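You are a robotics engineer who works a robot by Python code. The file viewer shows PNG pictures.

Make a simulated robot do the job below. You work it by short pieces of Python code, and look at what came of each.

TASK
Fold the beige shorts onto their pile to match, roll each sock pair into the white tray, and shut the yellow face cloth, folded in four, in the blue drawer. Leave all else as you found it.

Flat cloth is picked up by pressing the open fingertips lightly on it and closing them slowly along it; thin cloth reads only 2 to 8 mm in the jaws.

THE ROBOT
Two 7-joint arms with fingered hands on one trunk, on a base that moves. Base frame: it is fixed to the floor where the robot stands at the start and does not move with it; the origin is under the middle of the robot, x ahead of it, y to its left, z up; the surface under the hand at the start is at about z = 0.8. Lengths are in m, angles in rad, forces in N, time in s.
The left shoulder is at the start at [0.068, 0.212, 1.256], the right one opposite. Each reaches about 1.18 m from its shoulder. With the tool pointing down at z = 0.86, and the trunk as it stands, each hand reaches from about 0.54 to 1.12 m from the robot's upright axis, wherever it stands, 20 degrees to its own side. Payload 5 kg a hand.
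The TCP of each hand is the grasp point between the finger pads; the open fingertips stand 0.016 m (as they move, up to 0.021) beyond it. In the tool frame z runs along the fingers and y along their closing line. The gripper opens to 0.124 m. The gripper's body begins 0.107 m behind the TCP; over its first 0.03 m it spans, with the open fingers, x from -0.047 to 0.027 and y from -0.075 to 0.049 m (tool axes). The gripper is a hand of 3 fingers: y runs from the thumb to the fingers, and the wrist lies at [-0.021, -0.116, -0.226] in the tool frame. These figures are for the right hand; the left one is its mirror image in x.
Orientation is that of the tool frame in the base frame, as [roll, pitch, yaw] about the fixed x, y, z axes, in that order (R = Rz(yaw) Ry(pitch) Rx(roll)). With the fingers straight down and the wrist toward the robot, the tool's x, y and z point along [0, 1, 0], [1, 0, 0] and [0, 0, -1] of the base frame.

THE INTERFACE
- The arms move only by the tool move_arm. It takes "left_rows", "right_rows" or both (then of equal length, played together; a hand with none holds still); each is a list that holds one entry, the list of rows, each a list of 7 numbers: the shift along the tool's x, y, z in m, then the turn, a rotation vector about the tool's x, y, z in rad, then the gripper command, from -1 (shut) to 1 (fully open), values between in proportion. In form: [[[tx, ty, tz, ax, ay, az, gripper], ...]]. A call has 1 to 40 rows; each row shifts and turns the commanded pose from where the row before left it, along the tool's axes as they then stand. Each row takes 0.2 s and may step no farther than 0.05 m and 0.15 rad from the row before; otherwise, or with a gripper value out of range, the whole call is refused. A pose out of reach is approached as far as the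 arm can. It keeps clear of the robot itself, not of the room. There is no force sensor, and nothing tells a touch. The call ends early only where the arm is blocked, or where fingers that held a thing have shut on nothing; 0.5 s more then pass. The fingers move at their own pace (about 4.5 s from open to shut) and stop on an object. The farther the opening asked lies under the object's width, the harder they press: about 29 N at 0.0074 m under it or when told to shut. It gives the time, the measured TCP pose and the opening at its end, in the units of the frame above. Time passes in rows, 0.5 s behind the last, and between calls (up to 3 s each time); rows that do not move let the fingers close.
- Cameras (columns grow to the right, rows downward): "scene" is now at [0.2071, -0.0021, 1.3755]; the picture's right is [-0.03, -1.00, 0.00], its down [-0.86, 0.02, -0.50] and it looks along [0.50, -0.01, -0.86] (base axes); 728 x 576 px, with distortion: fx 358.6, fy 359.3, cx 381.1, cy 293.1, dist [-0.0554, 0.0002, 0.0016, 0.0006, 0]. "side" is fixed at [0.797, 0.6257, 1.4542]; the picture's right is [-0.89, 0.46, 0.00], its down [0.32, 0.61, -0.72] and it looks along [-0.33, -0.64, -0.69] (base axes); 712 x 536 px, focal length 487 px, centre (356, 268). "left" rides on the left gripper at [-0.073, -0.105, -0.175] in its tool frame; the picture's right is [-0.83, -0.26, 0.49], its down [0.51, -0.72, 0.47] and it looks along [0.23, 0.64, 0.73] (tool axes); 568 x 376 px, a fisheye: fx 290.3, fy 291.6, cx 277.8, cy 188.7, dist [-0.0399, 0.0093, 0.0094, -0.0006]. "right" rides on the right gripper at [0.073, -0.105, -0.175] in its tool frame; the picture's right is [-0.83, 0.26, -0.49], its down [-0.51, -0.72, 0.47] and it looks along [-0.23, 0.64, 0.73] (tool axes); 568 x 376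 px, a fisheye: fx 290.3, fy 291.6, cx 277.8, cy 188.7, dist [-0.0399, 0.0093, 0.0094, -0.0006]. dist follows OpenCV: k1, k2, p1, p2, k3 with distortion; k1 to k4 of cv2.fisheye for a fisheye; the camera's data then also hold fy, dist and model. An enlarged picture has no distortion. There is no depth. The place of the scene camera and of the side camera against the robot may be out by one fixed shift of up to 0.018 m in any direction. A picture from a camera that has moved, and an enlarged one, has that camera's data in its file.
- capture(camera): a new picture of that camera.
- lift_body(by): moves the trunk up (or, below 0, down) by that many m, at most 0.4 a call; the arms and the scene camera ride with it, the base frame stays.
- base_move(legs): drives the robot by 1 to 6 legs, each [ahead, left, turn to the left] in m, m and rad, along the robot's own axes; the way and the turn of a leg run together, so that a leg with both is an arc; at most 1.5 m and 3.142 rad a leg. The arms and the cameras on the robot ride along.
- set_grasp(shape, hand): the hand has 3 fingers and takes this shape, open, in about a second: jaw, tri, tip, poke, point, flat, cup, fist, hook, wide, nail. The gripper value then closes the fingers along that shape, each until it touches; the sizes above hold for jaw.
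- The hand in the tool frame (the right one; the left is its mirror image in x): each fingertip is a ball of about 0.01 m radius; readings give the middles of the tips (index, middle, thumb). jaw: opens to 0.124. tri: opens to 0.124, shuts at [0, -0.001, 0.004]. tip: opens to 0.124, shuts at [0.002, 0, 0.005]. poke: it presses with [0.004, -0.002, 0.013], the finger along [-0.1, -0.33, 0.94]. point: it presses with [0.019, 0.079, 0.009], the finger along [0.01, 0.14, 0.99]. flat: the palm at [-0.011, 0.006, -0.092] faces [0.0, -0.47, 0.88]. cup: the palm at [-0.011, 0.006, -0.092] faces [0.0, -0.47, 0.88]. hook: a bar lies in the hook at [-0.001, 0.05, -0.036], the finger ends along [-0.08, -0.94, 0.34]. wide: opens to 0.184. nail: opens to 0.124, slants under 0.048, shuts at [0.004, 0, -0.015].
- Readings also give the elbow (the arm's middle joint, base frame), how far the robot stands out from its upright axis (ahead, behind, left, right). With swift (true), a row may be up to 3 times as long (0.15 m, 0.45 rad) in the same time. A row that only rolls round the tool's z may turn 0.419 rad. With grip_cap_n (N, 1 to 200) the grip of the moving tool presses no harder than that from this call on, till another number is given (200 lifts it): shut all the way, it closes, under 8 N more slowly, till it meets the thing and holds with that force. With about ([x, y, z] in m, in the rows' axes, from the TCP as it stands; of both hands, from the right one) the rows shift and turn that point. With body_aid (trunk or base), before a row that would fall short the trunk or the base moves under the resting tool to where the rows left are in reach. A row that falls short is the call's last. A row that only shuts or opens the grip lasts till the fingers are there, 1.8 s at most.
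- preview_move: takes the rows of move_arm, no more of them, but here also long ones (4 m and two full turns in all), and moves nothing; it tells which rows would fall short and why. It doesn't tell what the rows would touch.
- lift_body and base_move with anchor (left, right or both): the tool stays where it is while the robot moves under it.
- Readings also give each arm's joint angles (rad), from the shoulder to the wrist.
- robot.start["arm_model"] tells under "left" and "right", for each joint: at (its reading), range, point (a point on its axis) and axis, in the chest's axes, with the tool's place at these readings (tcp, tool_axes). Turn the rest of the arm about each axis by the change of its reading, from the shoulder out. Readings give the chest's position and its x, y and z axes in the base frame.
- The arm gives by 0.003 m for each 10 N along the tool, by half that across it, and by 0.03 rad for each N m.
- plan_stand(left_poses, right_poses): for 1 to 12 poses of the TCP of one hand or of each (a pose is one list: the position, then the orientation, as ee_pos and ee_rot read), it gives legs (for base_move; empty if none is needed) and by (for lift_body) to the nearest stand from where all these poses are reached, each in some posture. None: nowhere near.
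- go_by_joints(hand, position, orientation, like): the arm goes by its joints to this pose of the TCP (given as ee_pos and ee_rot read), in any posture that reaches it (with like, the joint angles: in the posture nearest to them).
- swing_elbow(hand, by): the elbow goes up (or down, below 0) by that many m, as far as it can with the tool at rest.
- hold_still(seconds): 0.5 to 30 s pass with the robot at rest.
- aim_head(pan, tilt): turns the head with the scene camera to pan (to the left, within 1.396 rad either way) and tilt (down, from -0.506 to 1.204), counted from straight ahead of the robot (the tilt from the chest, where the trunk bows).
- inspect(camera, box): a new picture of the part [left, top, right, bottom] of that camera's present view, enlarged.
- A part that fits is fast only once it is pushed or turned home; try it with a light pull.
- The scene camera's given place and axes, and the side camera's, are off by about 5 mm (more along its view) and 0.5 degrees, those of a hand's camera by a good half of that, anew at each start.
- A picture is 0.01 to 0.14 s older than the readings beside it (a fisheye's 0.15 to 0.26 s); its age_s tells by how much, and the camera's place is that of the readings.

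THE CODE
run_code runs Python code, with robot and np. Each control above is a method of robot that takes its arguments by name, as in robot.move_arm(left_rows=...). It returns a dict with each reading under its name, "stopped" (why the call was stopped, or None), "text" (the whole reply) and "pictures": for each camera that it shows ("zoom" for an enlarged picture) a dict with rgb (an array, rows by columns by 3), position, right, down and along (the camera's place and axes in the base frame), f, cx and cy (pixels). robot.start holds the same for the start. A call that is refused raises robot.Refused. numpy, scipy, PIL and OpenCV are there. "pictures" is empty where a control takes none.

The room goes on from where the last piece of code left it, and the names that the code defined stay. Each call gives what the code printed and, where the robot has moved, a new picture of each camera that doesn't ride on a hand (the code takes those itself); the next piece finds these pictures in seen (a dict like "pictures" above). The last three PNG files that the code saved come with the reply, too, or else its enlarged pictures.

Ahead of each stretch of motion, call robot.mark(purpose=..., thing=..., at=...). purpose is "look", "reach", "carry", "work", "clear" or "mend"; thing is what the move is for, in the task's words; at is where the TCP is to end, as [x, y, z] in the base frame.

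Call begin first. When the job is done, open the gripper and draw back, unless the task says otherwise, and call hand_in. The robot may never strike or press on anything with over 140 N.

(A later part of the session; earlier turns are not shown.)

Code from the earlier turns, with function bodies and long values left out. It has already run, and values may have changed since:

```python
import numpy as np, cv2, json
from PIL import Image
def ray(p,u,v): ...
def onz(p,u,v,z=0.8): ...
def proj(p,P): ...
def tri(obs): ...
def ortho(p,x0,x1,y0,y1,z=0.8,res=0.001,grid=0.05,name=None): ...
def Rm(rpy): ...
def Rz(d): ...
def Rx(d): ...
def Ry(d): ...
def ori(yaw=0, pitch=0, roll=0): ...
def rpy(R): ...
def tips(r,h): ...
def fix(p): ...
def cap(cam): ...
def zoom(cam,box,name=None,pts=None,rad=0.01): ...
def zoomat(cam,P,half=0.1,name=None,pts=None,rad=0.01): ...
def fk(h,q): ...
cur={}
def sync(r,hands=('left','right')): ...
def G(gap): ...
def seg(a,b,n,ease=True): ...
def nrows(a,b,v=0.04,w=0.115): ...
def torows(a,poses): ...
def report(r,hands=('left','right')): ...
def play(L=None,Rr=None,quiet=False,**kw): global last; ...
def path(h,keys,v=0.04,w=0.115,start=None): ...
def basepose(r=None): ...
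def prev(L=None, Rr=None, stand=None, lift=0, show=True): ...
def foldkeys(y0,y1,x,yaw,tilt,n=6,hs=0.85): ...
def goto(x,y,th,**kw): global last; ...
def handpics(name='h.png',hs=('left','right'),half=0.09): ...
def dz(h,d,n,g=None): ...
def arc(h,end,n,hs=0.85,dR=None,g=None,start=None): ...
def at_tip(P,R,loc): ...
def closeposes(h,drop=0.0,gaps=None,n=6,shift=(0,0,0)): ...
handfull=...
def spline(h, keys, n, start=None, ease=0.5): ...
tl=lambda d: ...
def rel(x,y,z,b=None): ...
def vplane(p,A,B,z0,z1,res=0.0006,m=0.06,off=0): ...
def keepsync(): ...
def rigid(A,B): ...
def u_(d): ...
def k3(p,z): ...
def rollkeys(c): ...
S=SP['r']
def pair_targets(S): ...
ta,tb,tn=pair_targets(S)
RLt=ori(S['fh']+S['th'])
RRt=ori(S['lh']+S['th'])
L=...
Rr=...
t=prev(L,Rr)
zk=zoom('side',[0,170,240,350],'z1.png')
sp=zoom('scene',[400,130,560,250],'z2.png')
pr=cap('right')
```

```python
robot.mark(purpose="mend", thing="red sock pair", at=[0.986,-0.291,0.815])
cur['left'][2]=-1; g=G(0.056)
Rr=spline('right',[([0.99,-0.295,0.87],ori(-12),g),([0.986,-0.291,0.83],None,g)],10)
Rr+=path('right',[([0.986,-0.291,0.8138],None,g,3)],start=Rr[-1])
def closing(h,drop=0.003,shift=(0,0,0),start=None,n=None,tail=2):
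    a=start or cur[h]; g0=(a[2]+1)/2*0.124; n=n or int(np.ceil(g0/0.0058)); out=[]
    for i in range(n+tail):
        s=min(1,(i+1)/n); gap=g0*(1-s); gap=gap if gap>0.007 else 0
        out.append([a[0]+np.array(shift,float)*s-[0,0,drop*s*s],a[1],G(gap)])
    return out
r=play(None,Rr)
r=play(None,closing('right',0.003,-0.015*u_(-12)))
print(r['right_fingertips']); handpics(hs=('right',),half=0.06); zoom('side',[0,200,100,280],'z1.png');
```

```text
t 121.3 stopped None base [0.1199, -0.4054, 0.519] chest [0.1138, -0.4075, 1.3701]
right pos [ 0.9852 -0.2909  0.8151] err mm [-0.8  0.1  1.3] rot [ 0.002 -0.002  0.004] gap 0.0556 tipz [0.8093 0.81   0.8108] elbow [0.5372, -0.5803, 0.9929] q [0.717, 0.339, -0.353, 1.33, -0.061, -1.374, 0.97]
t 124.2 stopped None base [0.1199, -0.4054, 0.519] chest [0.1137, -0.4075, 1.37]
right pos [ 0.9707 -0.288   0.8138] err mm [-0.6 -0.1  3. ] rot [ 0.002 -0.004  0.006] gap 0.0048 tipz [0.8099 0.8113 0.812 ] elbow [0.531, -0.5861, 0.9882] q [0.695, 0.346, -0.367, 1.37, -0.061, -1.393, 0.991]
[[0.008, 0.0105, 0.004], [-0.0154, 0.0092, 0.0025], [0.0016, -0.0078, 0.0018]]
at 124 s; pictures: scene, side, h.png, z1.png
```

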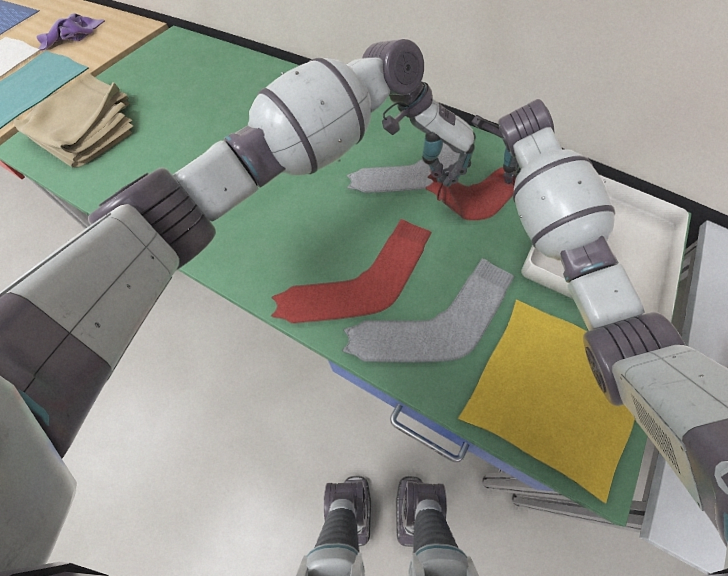

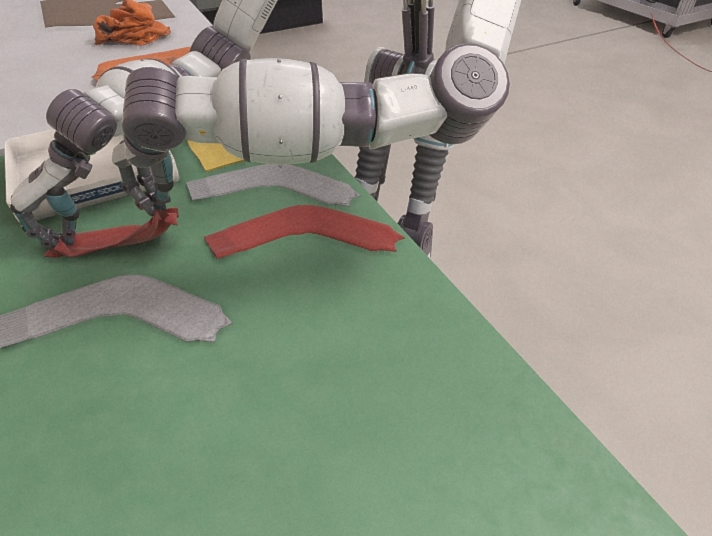

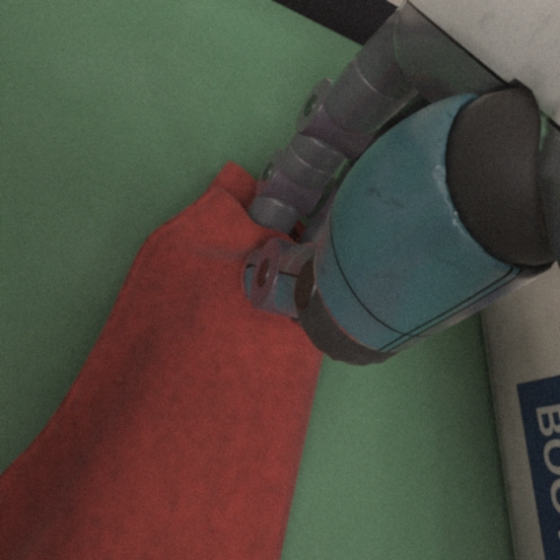

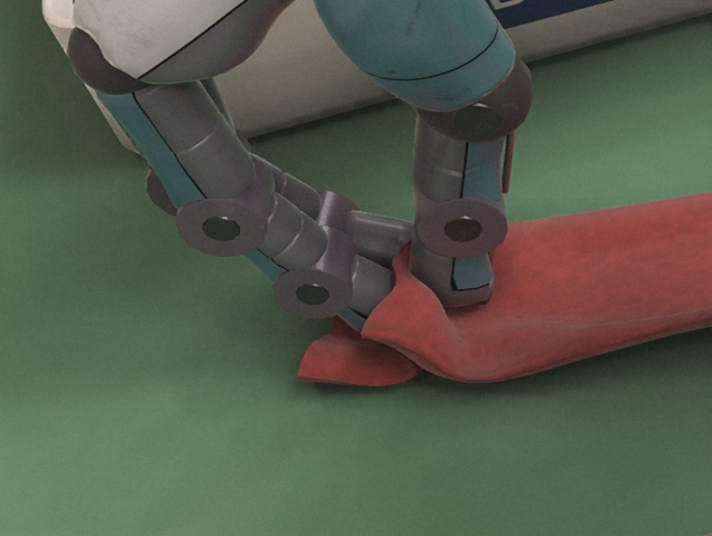

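```python
tb=np.array([0.640,-0.1506]); e=(tb-ta)/np.linalg.norm(tb-ta); tn=np.array([-e[1],e[0]])
robot.mark(purpose="carry", thing="red sock pair", at=k3(ta,0.825))
L=spline('left',[([0.77,-0.16,0.935],None,None,0.25),([0.63,-0.13,0.965],None,None,0.6),(k3(ta-0.05*tn,0.95),RLt,None,1)],20)
Rr=spline('right',[([0.968,-0.292,0.91],None,None,0.25),([0.84,-0.26,0.963],ori(-4),None,0.6),(k3(tb-0.05*tn,0.948),RRt,None,1)],20)
t=prev(L,Rr)
if t.startswith('every'):
    r=play(L,Rr); handfull(); zoom('scene',[240,170,500,370],'z1.png'); zoom('side',[190,150,430,300],'z2.png')
```

```text
every row is in reach
t 128.8 stopped None base [0.1198, -0.4054, 0.519] chest [0.1133, -0.4071, 1.3699]
left pos [ 0.3938 -0.0749  0.9508] err mm [-1.6  0.5  0.8] rot [-0.003 -0.006  0.002] gap 0.0032 tipz [0.9469 0.9501 0.9525] elbow [-0.0581, 0.221, 1.182] q [0.742, 1.127, -0.93, 2.299, 1.386, -1.009, -0.513]
right pos [ 0.6148 -0.1947  0.9489] err mm [-1.4 -0.1  0.9] rot [-0.004 -0.004 -0.002] gap 0.004 tipz [0.9447 0.9464 0.948 ] elbow [0.4359, -0.5881, 0.9302] q [0.49, 0.265, -0.66, 2.194, -0.195, -1.974, 1.005]
at 129 s; pictures: scene, side, h.png, z1.png, z2.png
```

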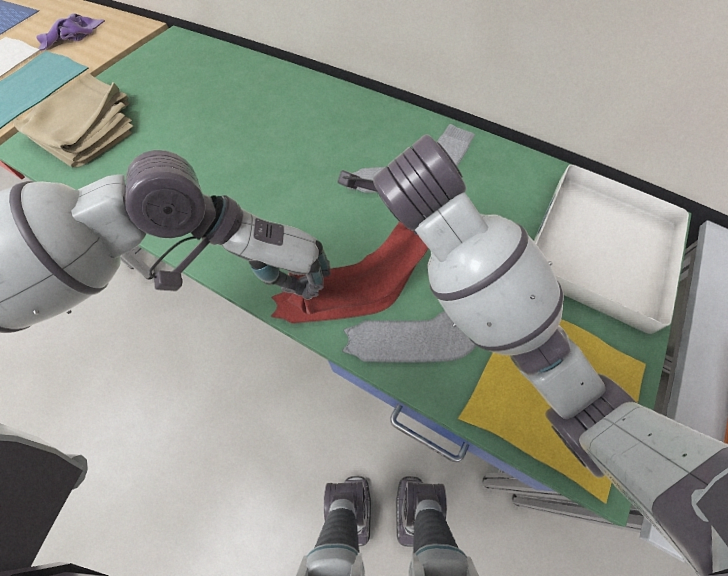

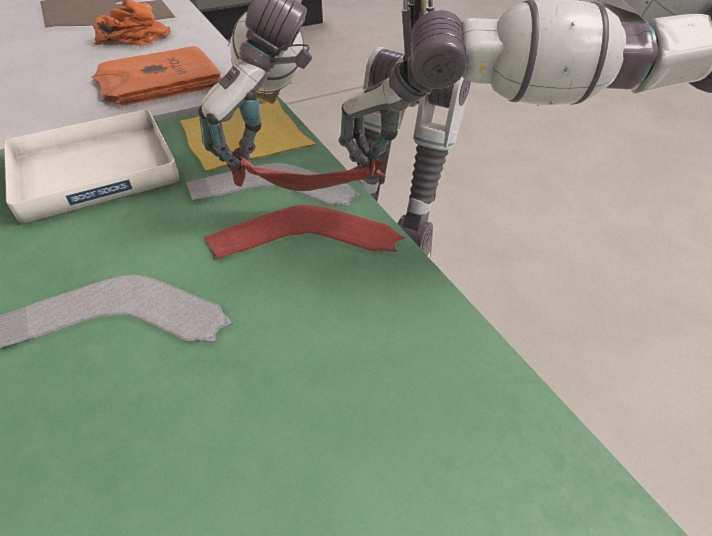

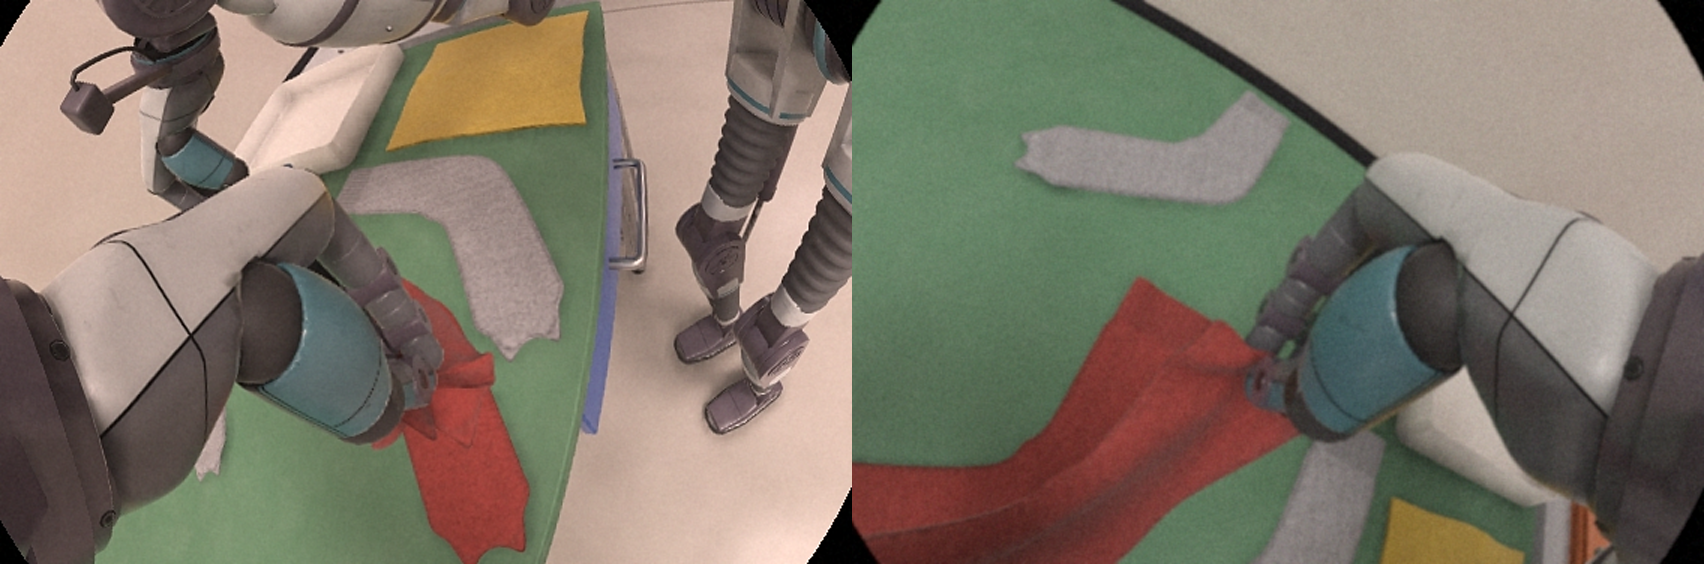

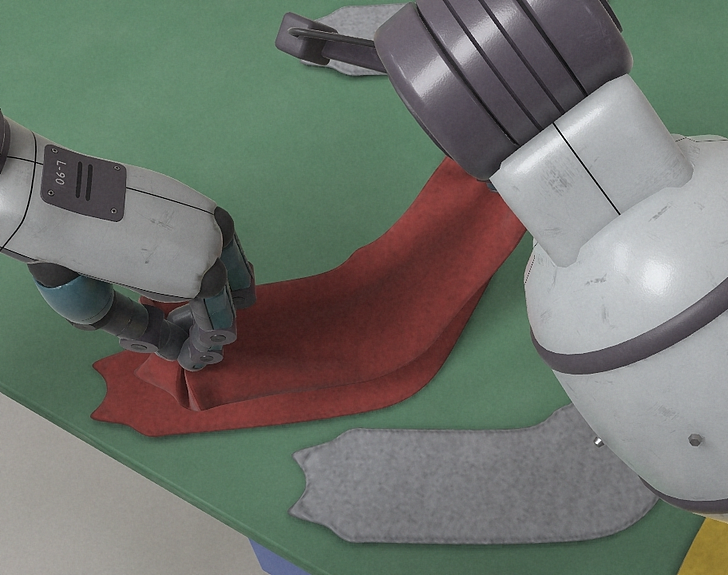

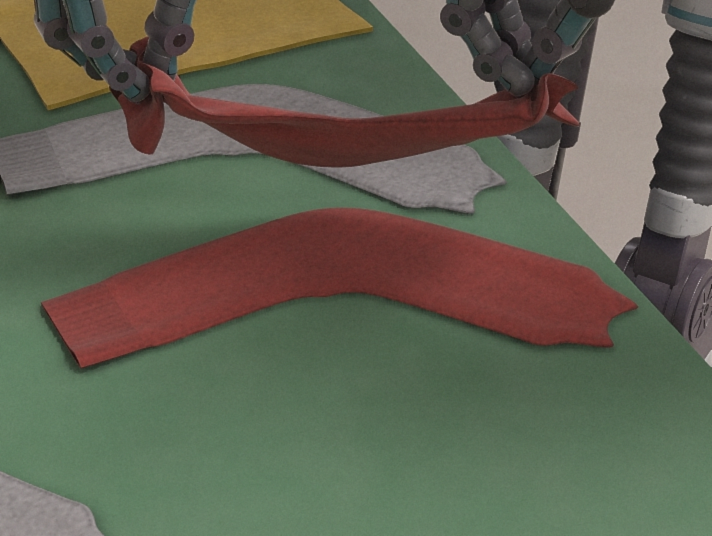

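```python
za=zoom('scene',[240,170,500,370]); zb=zoom('side',[190,150,430,300])
for a_,b_ in [((425,355),(340,166)),((400,372),(370,163)),((340,268),(335,118))]:
    print(tri([(za,*a_),(zb,*b_)]))
last=robot.swing_elbow(hand='right',by=0.08); report(last)
```

```text
(array([ 0.5044, -0.1869,  0.8461]), [0.011932862647503456, 0.011932862647503555])
(array([ 0.4839, -0.1783,  0.8468]), [0.01128343940317217, 0.011283439403171999])
(array([ 0.513 , -0.1277,  0.9191]), [0.0017773560210997946, 0.0017773560210995927])
t 130.6 stopped None base [0.1199, -0.4054, 0.519] chest [0.1142, -0.4072, 1.3698]
left pos [ 0.3946 -0.0753  0.9504] err mm [-0.8  0.1  0.4] rot [-0.005 -0.003 -0.   ] gap 0.0032 tipz [0.9466 0.9496 0.9521] elbow [-0.057, 0.221, 1.181] q [0.744, 1.124, -0.93, 2.299, 1.386, -1.011, -0.511]
right pos [ 0.6157 -0.1952  0.948 ] err mm [-0.5 -0.6  0. ] rot [ 0.    -0.004  0.001] gap 0.004 tipz [0.9438 0.9454 0.9471] elbow [0.546, -0.6312, 1.0029] q [0.723, 0.483, -0.93, 2.196, 0.094, -1.984, 1.363]
at 131 s; pictures: scene, side, 287_zoom.png, 288_zoom.png
```

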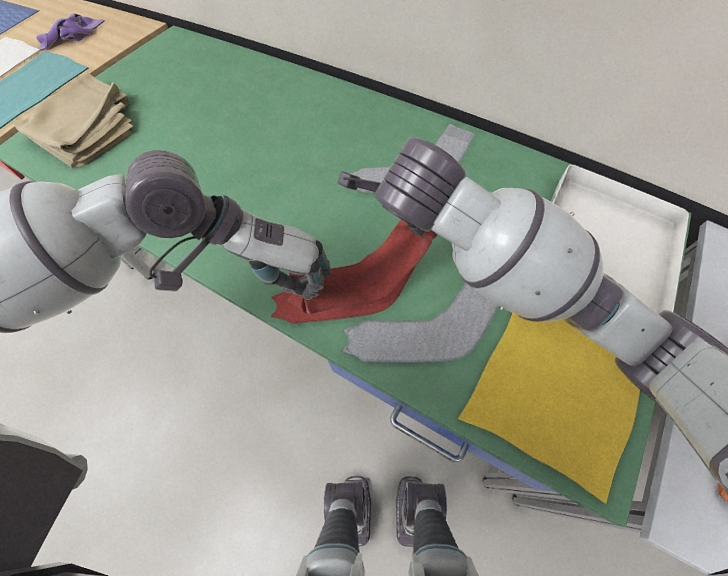

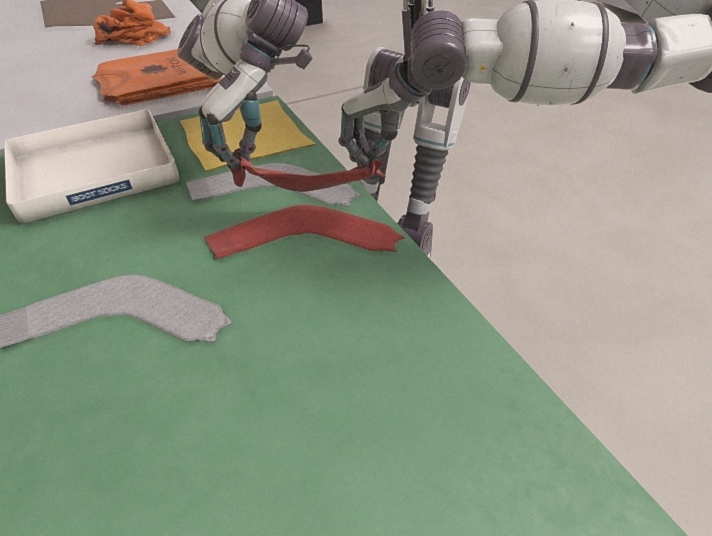

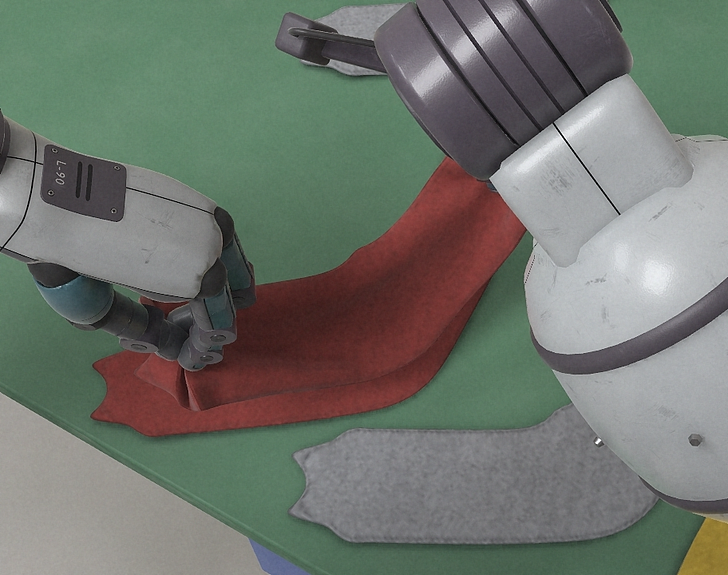

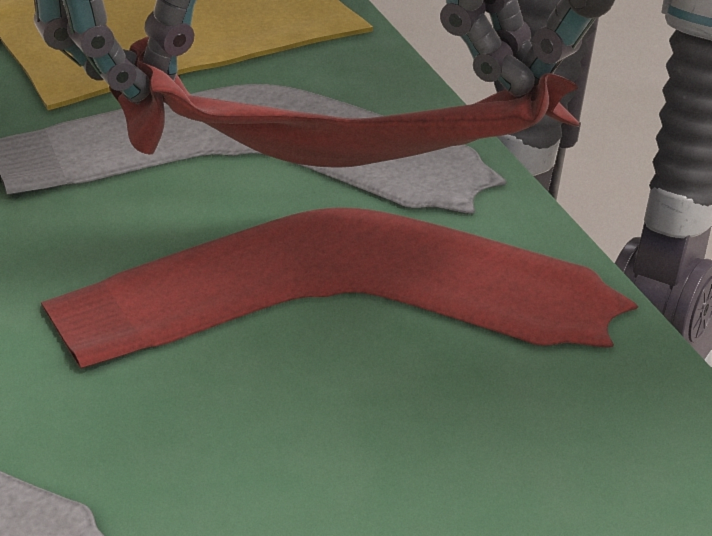

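```python
L=spline('left',[(k3(ta-0.058*tn,0.905),None,None),(k3(ta-0.022*tn,0.858),None,None),(k3(ta,0.8225),None,None)],12)
Rr=spline('right',[(k3(tb-0.058*tn+0.005*e,0.903),None,None),(k3(tb-0.018*tn+0.014*e,0.858),None,None),(k3(tb,0.8205),None,None)],12)
t=prev(L,Rr)
if t.startswith('every'):
    r=play(L,Rr); handfull(); zoom('scene',[240,170,500,370],'z1.png'); zoom('side',[190,170,430,300],'z2.png')
```

```text
every row is in reach
t 133.8 stopped None base [0.1199, -0.4054, 0.519] chest [0.1141, -0.4076, 1.3701]
left pos [ 0.4189 -0.0321  0.8232] err mm [-0.3 -0.7  0.7] rot [-0.003 -0.002 -0.   ] gap 0.0032 tipz [0.8193 0.822  0.824 ] elbow [-0.0473, 0.2032, 1.1399] q [0.667, 1.044, -1.011, 2.026, 1.389, -0.89, -0.764]
right pos [ 0.6398 -0.1513  0.8209] err mm [-0.2 -0.7  0.4] rot [ 0.002 -0.001  0.001] gap 0.004 tipz [0.8167 0.8183 0.82  ] elbow [0.517, -0.6189, 0.9799] q [0.663, 0.429, -1.005, 1.916, -0.005, -1.717, 1.408]
at 134 s; pictures: scene, side, h.png, z1.png, z2.png
```

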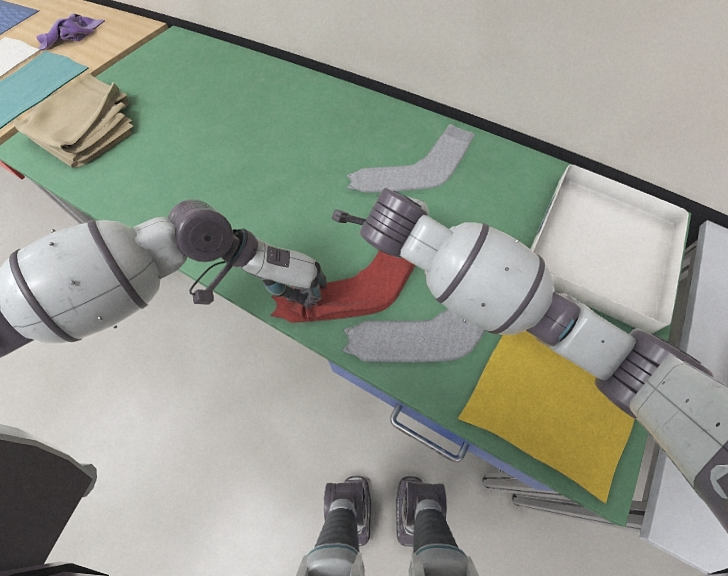

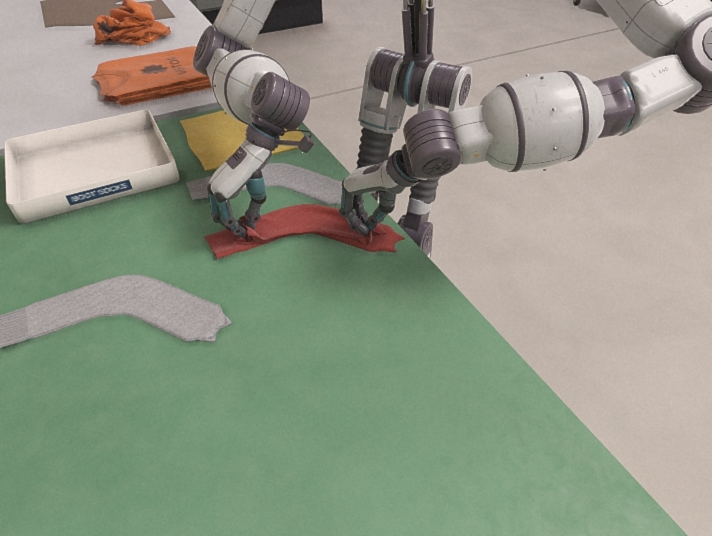

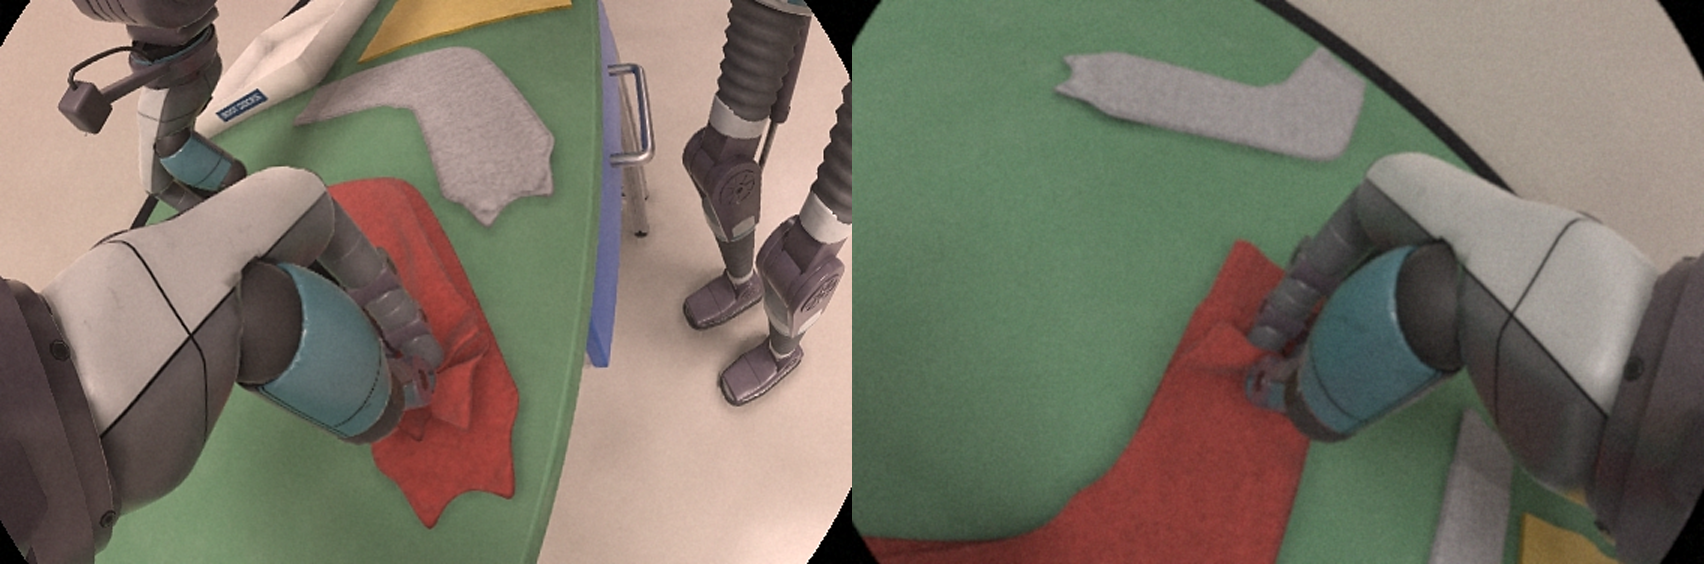

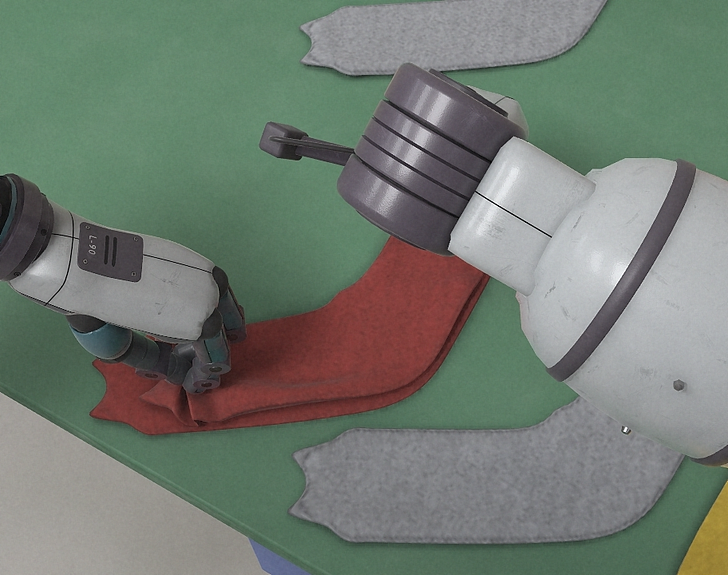

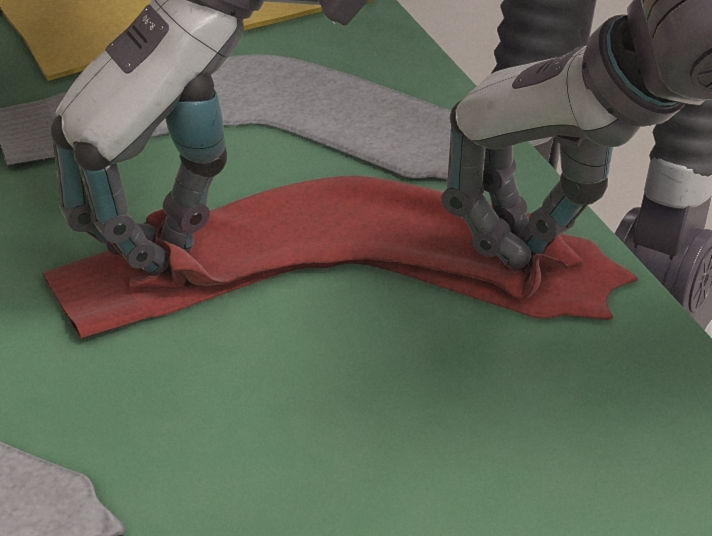

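```python
robot.mark(purpose="clear", thing="red sock pair", at=k3(ta,0.86))
def opening(h,gap,shift=(0,0,0),start=None,n=None,tail=1):
    a=start or cur[h]; n=n or int(np.ceil(gap/0.0058)); out=[]
    for i in range(n+tail):
        s=min(1,(i+1)/n); out.append([a[0]+np.array(shift,float)*s,a[1],G(max(0.013,gap*s))])
    return out
L=opening('left',0.046,-0.021*u_(-54)+[0,0,-0.0015]); Rr=opening('right',0.062,0.028*u_(4)+[0,0,-0.002])
r=play(L,Rr); handpics(half=0.08); zoom('side',[190,170,430,300],'z2.png');
```

```text
t 137.4 stopped None base [0.1199, -0.4054, 0.519] chest [0.114, -0.4074, 1.3702]
left pos [ 0.4061 -0.0147  0.8216] err mm [-0.7 -0.3  0.6] rot [-0.003 -0.002 -0.   ] gap 0.046 tipz [0.8171 0.8166 0.8186] elbow [-0.0612, 0.2059, 1.1511] q [0.651, 1.08, -1.0, 2.019, 1.431, -0.876, -0.815]
right pos [ 0.6666 -0.149   0.8198] err mm [-1.3 -0.4  1.3] rot [ 0.002 -0.001  0.001] gap 0.0624 tipz [0.8148 0.8155 0.8155] elbow [0.5272, -0.617, 0.9868] q [0.689, 0.436, -0.991, 1.871, 0.024, -1.677, 1.393]
at 137 s; pictures: scene, side, h.png, z2.png
```

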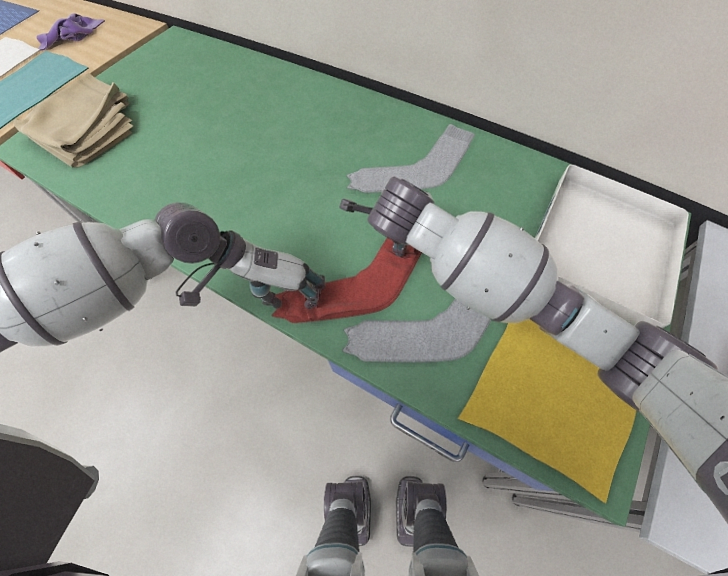

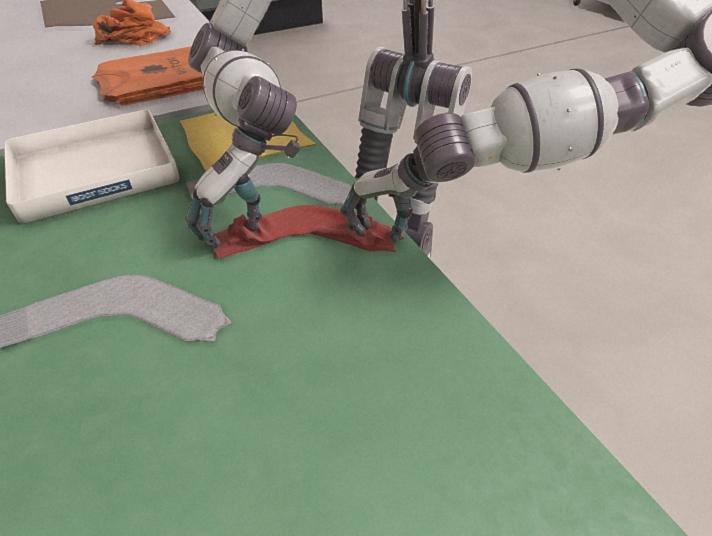

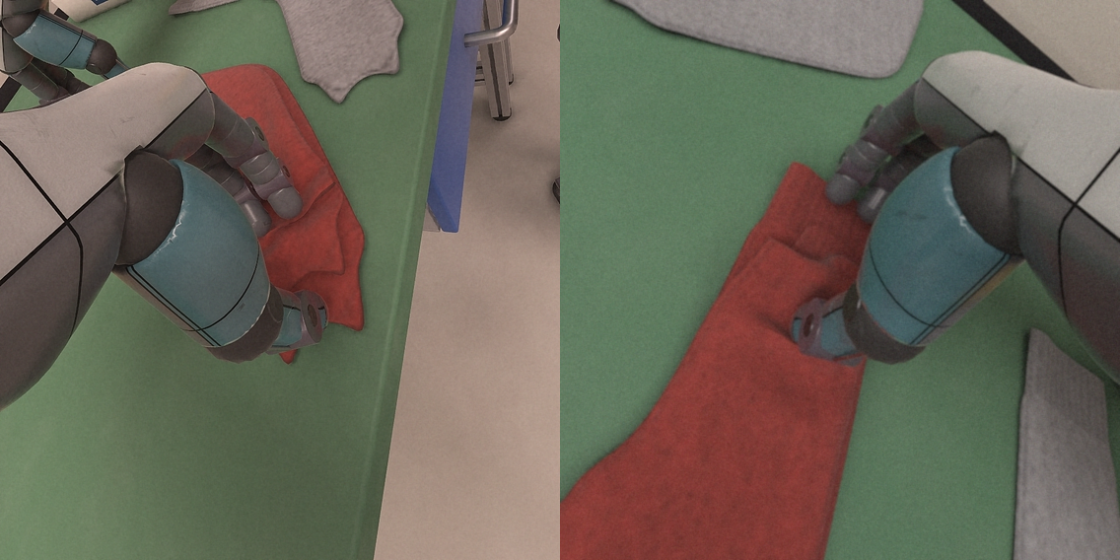

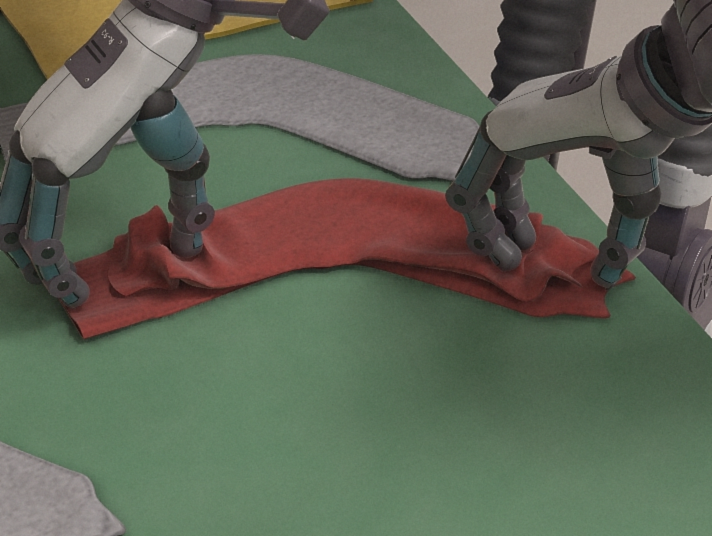

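```python
zoom('side',[200,200,290,268],'z1.png'); zoom('side',[330,195,420,263],'z2.png'); handpics(half=0.05)
```

```text
at 137 s; pictures: z1.png, z2.png, h.png
```

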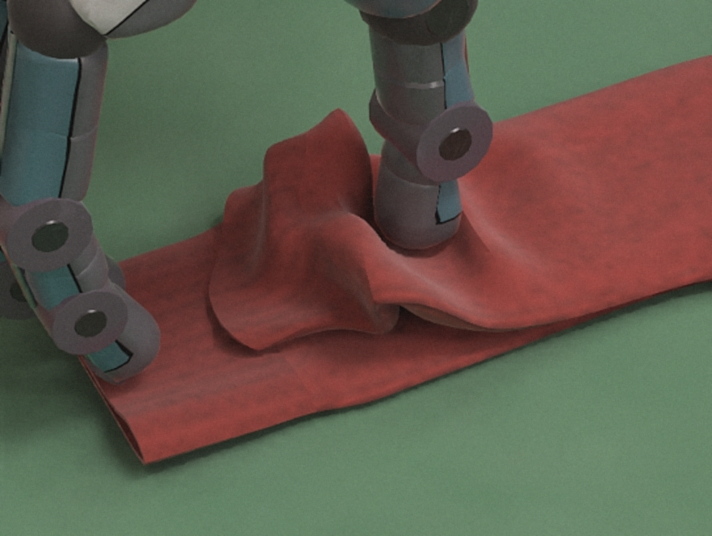

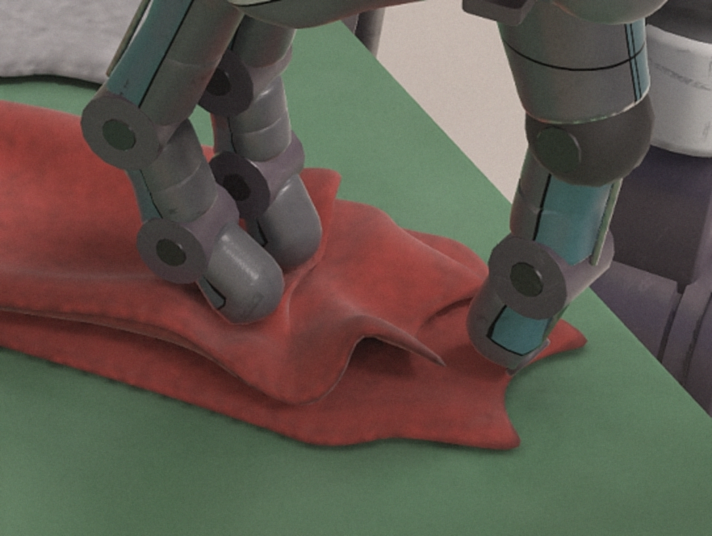

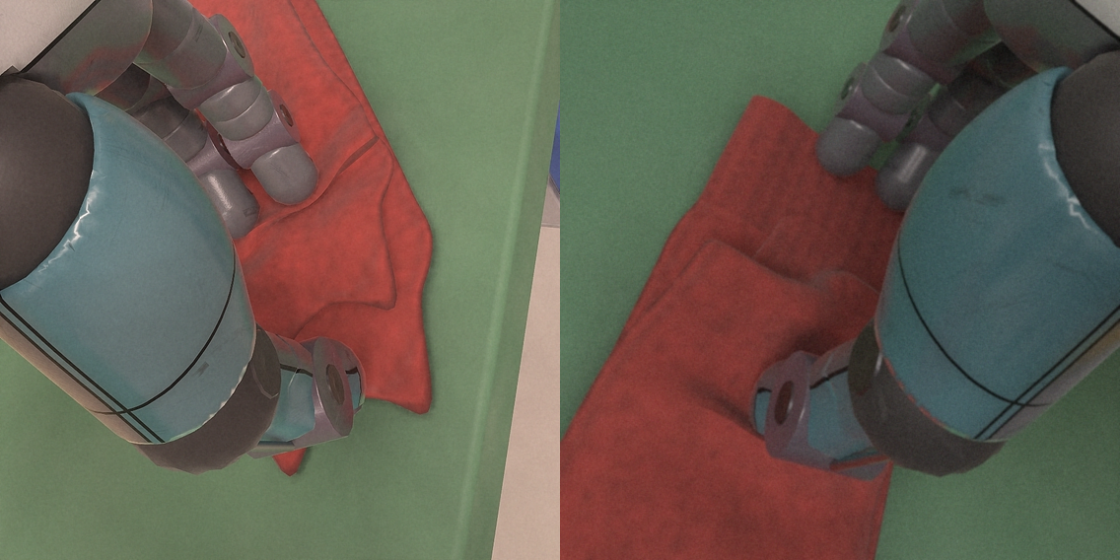

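```python
robot.mark(purpose="work", thing="red sock pair", at=[0.418,-0.031,0.814])
uf=u_(-54)
L=path('left',[(cur['left'][0]+0.002*uf+[0,0,-0.0055],ori(-54,3),None,3)])
L+=closing('left',0.003,0.02*uf,start=L[-1])
Rr=spline('right',[(cur['right'][0]+[0,0,0.05],None,None),([0.72,-0.3,0.96],ori(15),None),([0.82,-0.56,1.02],ori(30),G(0.056))],len(L)+2)
t=prev(L+[L[-1]]*2,Rr)
if t.startswith('every'):
    r=play(L,Rr); print(r['left_fingertips']); handpics(hs=('left',),half=0.06); zoom('side',[320,190,430,272],'z2.png'); zoom('scene',[255,255,365,342],'z1.png')
```

```text
every row is in reach
t 141.4 stopped None base [0.1199, -0.4054, 0.519] chest [0.1132, -0.4083, 1.3701]
left pos [ 0.4198 -0.0335  0.8184] err mm [ 0.  -1.3  5.9] rot [-0.007  0.    -0.002] gap 0.0 tipz [0.8139 0.8146 0.814 ] elbow [-0.053, 0.2001, 1.1379] q [0.642, 1.045, -0.997, 2.002, 1.457, -0.848, -0.84]
right pos [ 0.8184 -0.5607  1.0211] err mm [-1.6 -0.7  1.1] rot [ 0.002 -0.003  0.002] gap 0.0556 tipz [1.0169 1.0165 1.0174] elbow [0.496, -0.984, 1.3918] q [0.379, 1.649, -0.539, 2.128, 0.97, -0.726, 0.82]
[[-0.0077, 0.0066, 0.0049], [0.0146, 0.0036, 0.004], [0.0011, -0.0121, 0.0037]]
at 141 s; pictures: scene, side, h.png, z2.png, z1.png
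```

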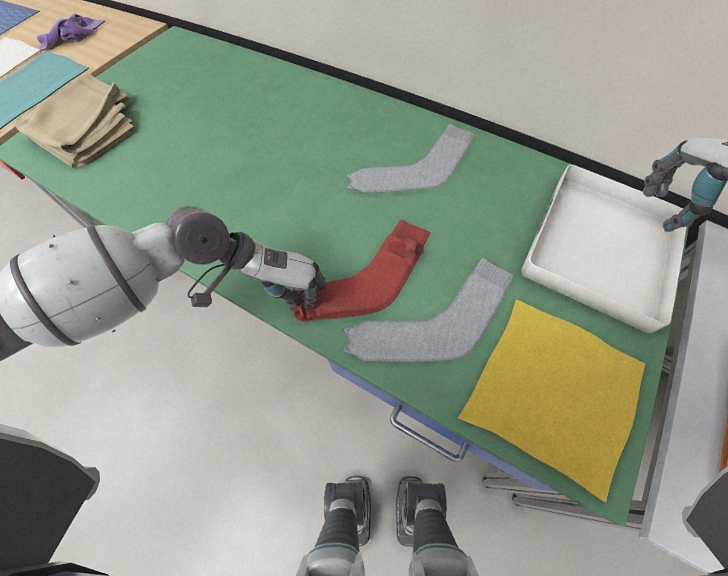

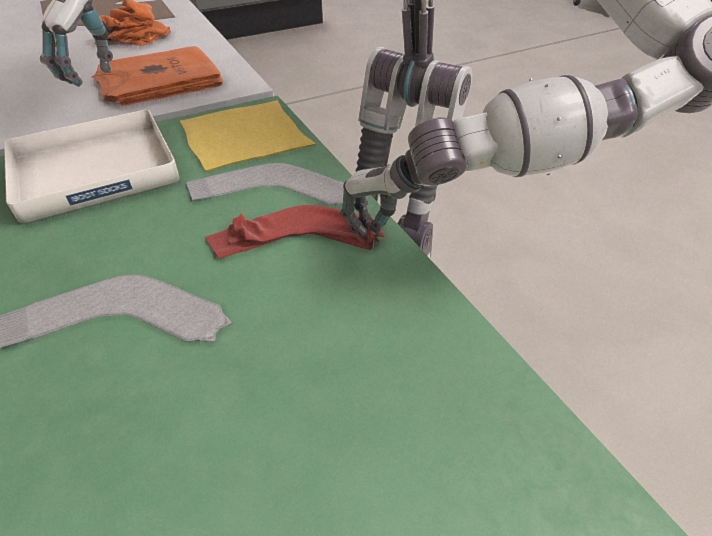

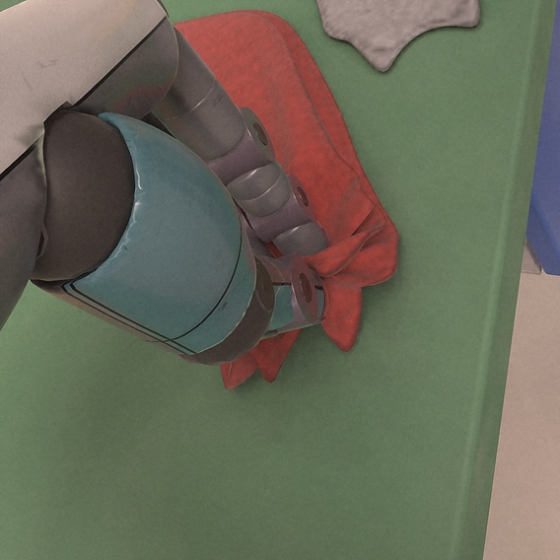

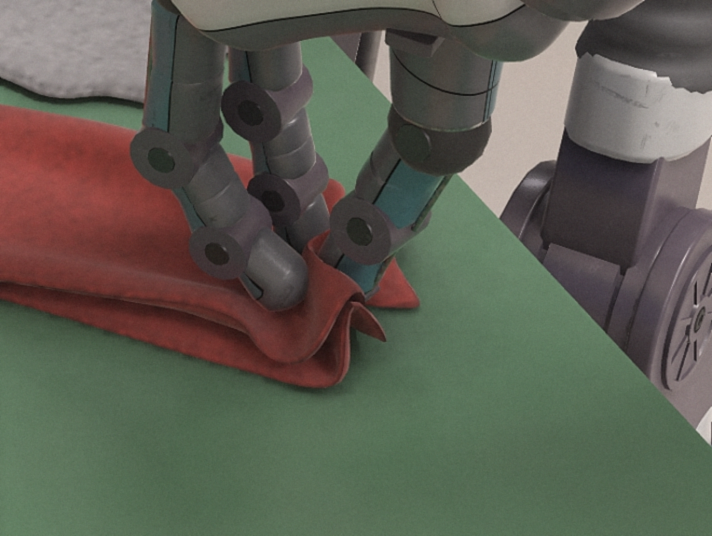

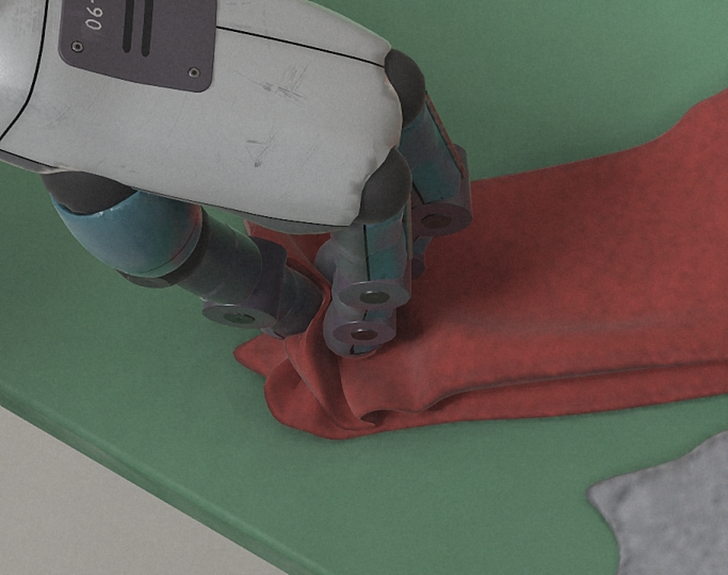

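```python
p0=cur['left'][0].copy(); p0[2]=0
def P_(o,u,du,z): return np.array([o[0],o[1],0])+du*u+[0,0,z]
L=spline('left',[(P_(p0,uf,0.008,0.838),ori(-54,-8),None,0.3),(P_(p0,uf,0.036,0.852),ori(-54,-28),None,0.65),(P_(p0,uf,0.066,0.838),ori(-54,-48),None,1)],11)
t=prev(L)
if t.startswith('every'):
    r=play(L); zoom('side',[300,180,410,262],'z2.png'); zoom('scene',[275,255,385,342],'z1.png'); handpics(hs=('left',),half=0.08)
```

```text
every row is in reach
t 144.2 stopped None base [0.1199, -0.4054, 0.519] chest [0.114, -0.4072, 1.3703]
left pos [ 0.4582 -0.0858  0.8385] err mm [-0.4 -0.2  0.5] rot [0.001 0.001 0.004] gap 0.0 tipz [0.8304 0.8342 0.8457] elbow [0.187, 0.1362, 1.08] q [0.984, 0.559, -1.321, 1.927, 0.876, -1.801, -0.188]
at 144 s; pictures: scene, side, z2.png, z1.png, h.png
```

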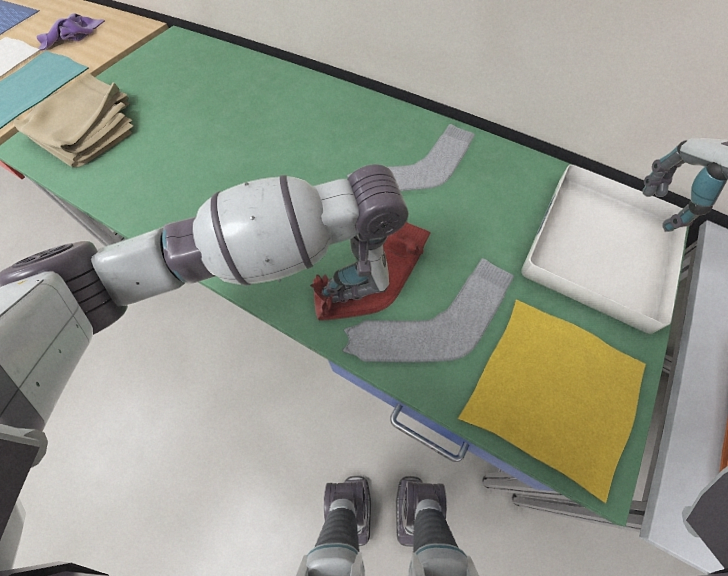

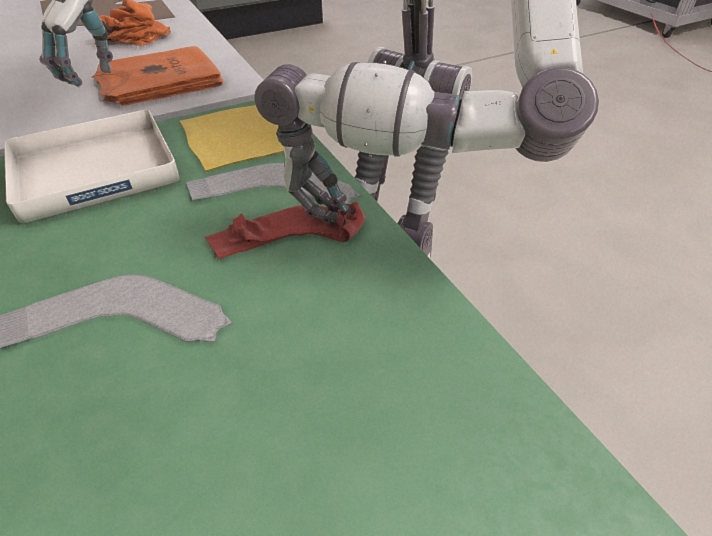

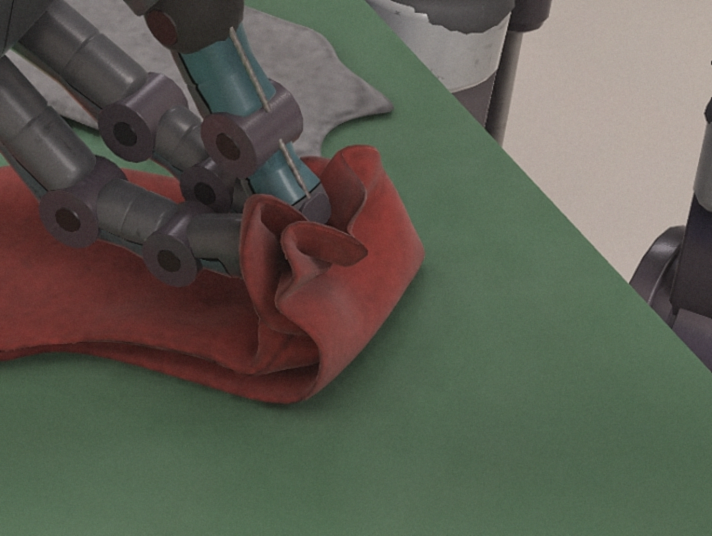

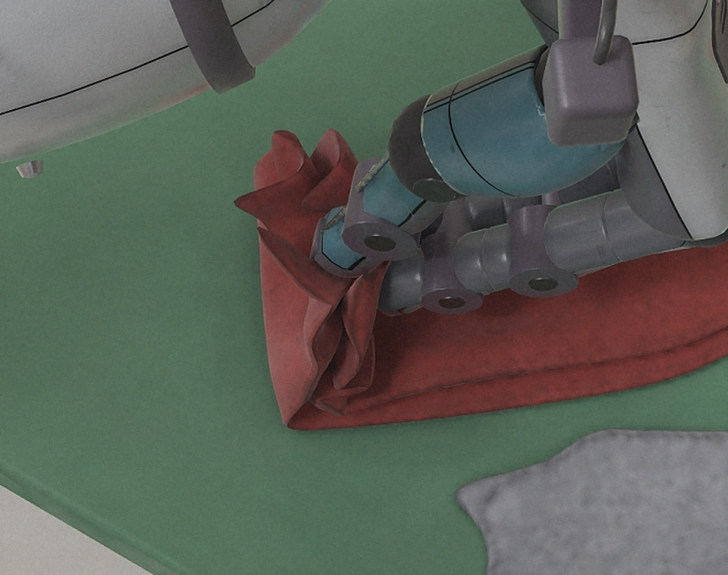

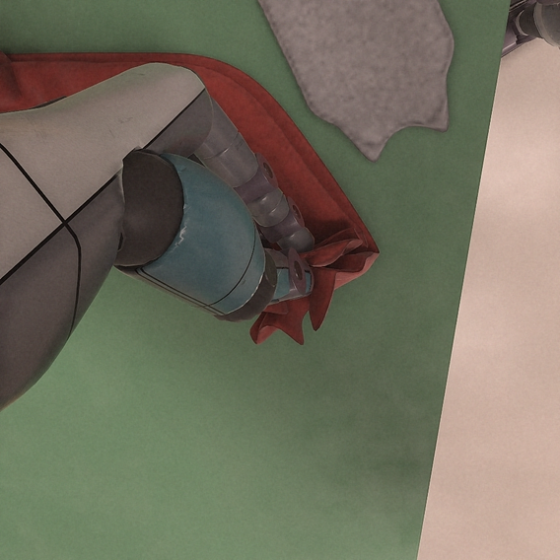

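```python
Rf=ori(-54,-52)
L=path('left',[(P_(p0,uf,0.084,0.833),Rf,None,4)])
L+=opening('left',0.03,-0.012*Rf[:,1],start=L[-1],tail=0)
a_=L[-1]
L+=spline('left',[(a_[0]+0.03*uf+[0,0,0.014],None,G(0.04)),(a_[0]+0.035*uf+[0,0,0.06],ori(-54,-25),G(0.045)),(P_(p0,uf,0.05,0.90),ori(-54,10),G(0.045))],12,start=a_)
t=prev(L)
if t.startswith('every'):
    r=play(L); zb=zoom('side',[300,180,410,262],'z2.png'); za=zoom('scene',[275,255,385,342],'z1.png'); handpics(hs=('left',),half=0.1)
```

```text
every row is in reach
t 149.1 stopped None base [0.1199, -0.4054, 0.519] chest [0.1137, -0.4071, 1.3703]
left pos [ 0.4487 -0.0729  0.8999] err mm [-0.5 -0.3 -0.1] rot [ 0.    -0.004  0.004] gap 0.0424 tipz [0.9004 0.9009 0.8899] elbow [-0.038, 0.2141, 1.1591] q [0.749, 1.063, -1.019, 2.108, 1.538, -0.806, -0.754]
at 149 s; pictures: scene, side, z2.png, z1.png, h.png
```

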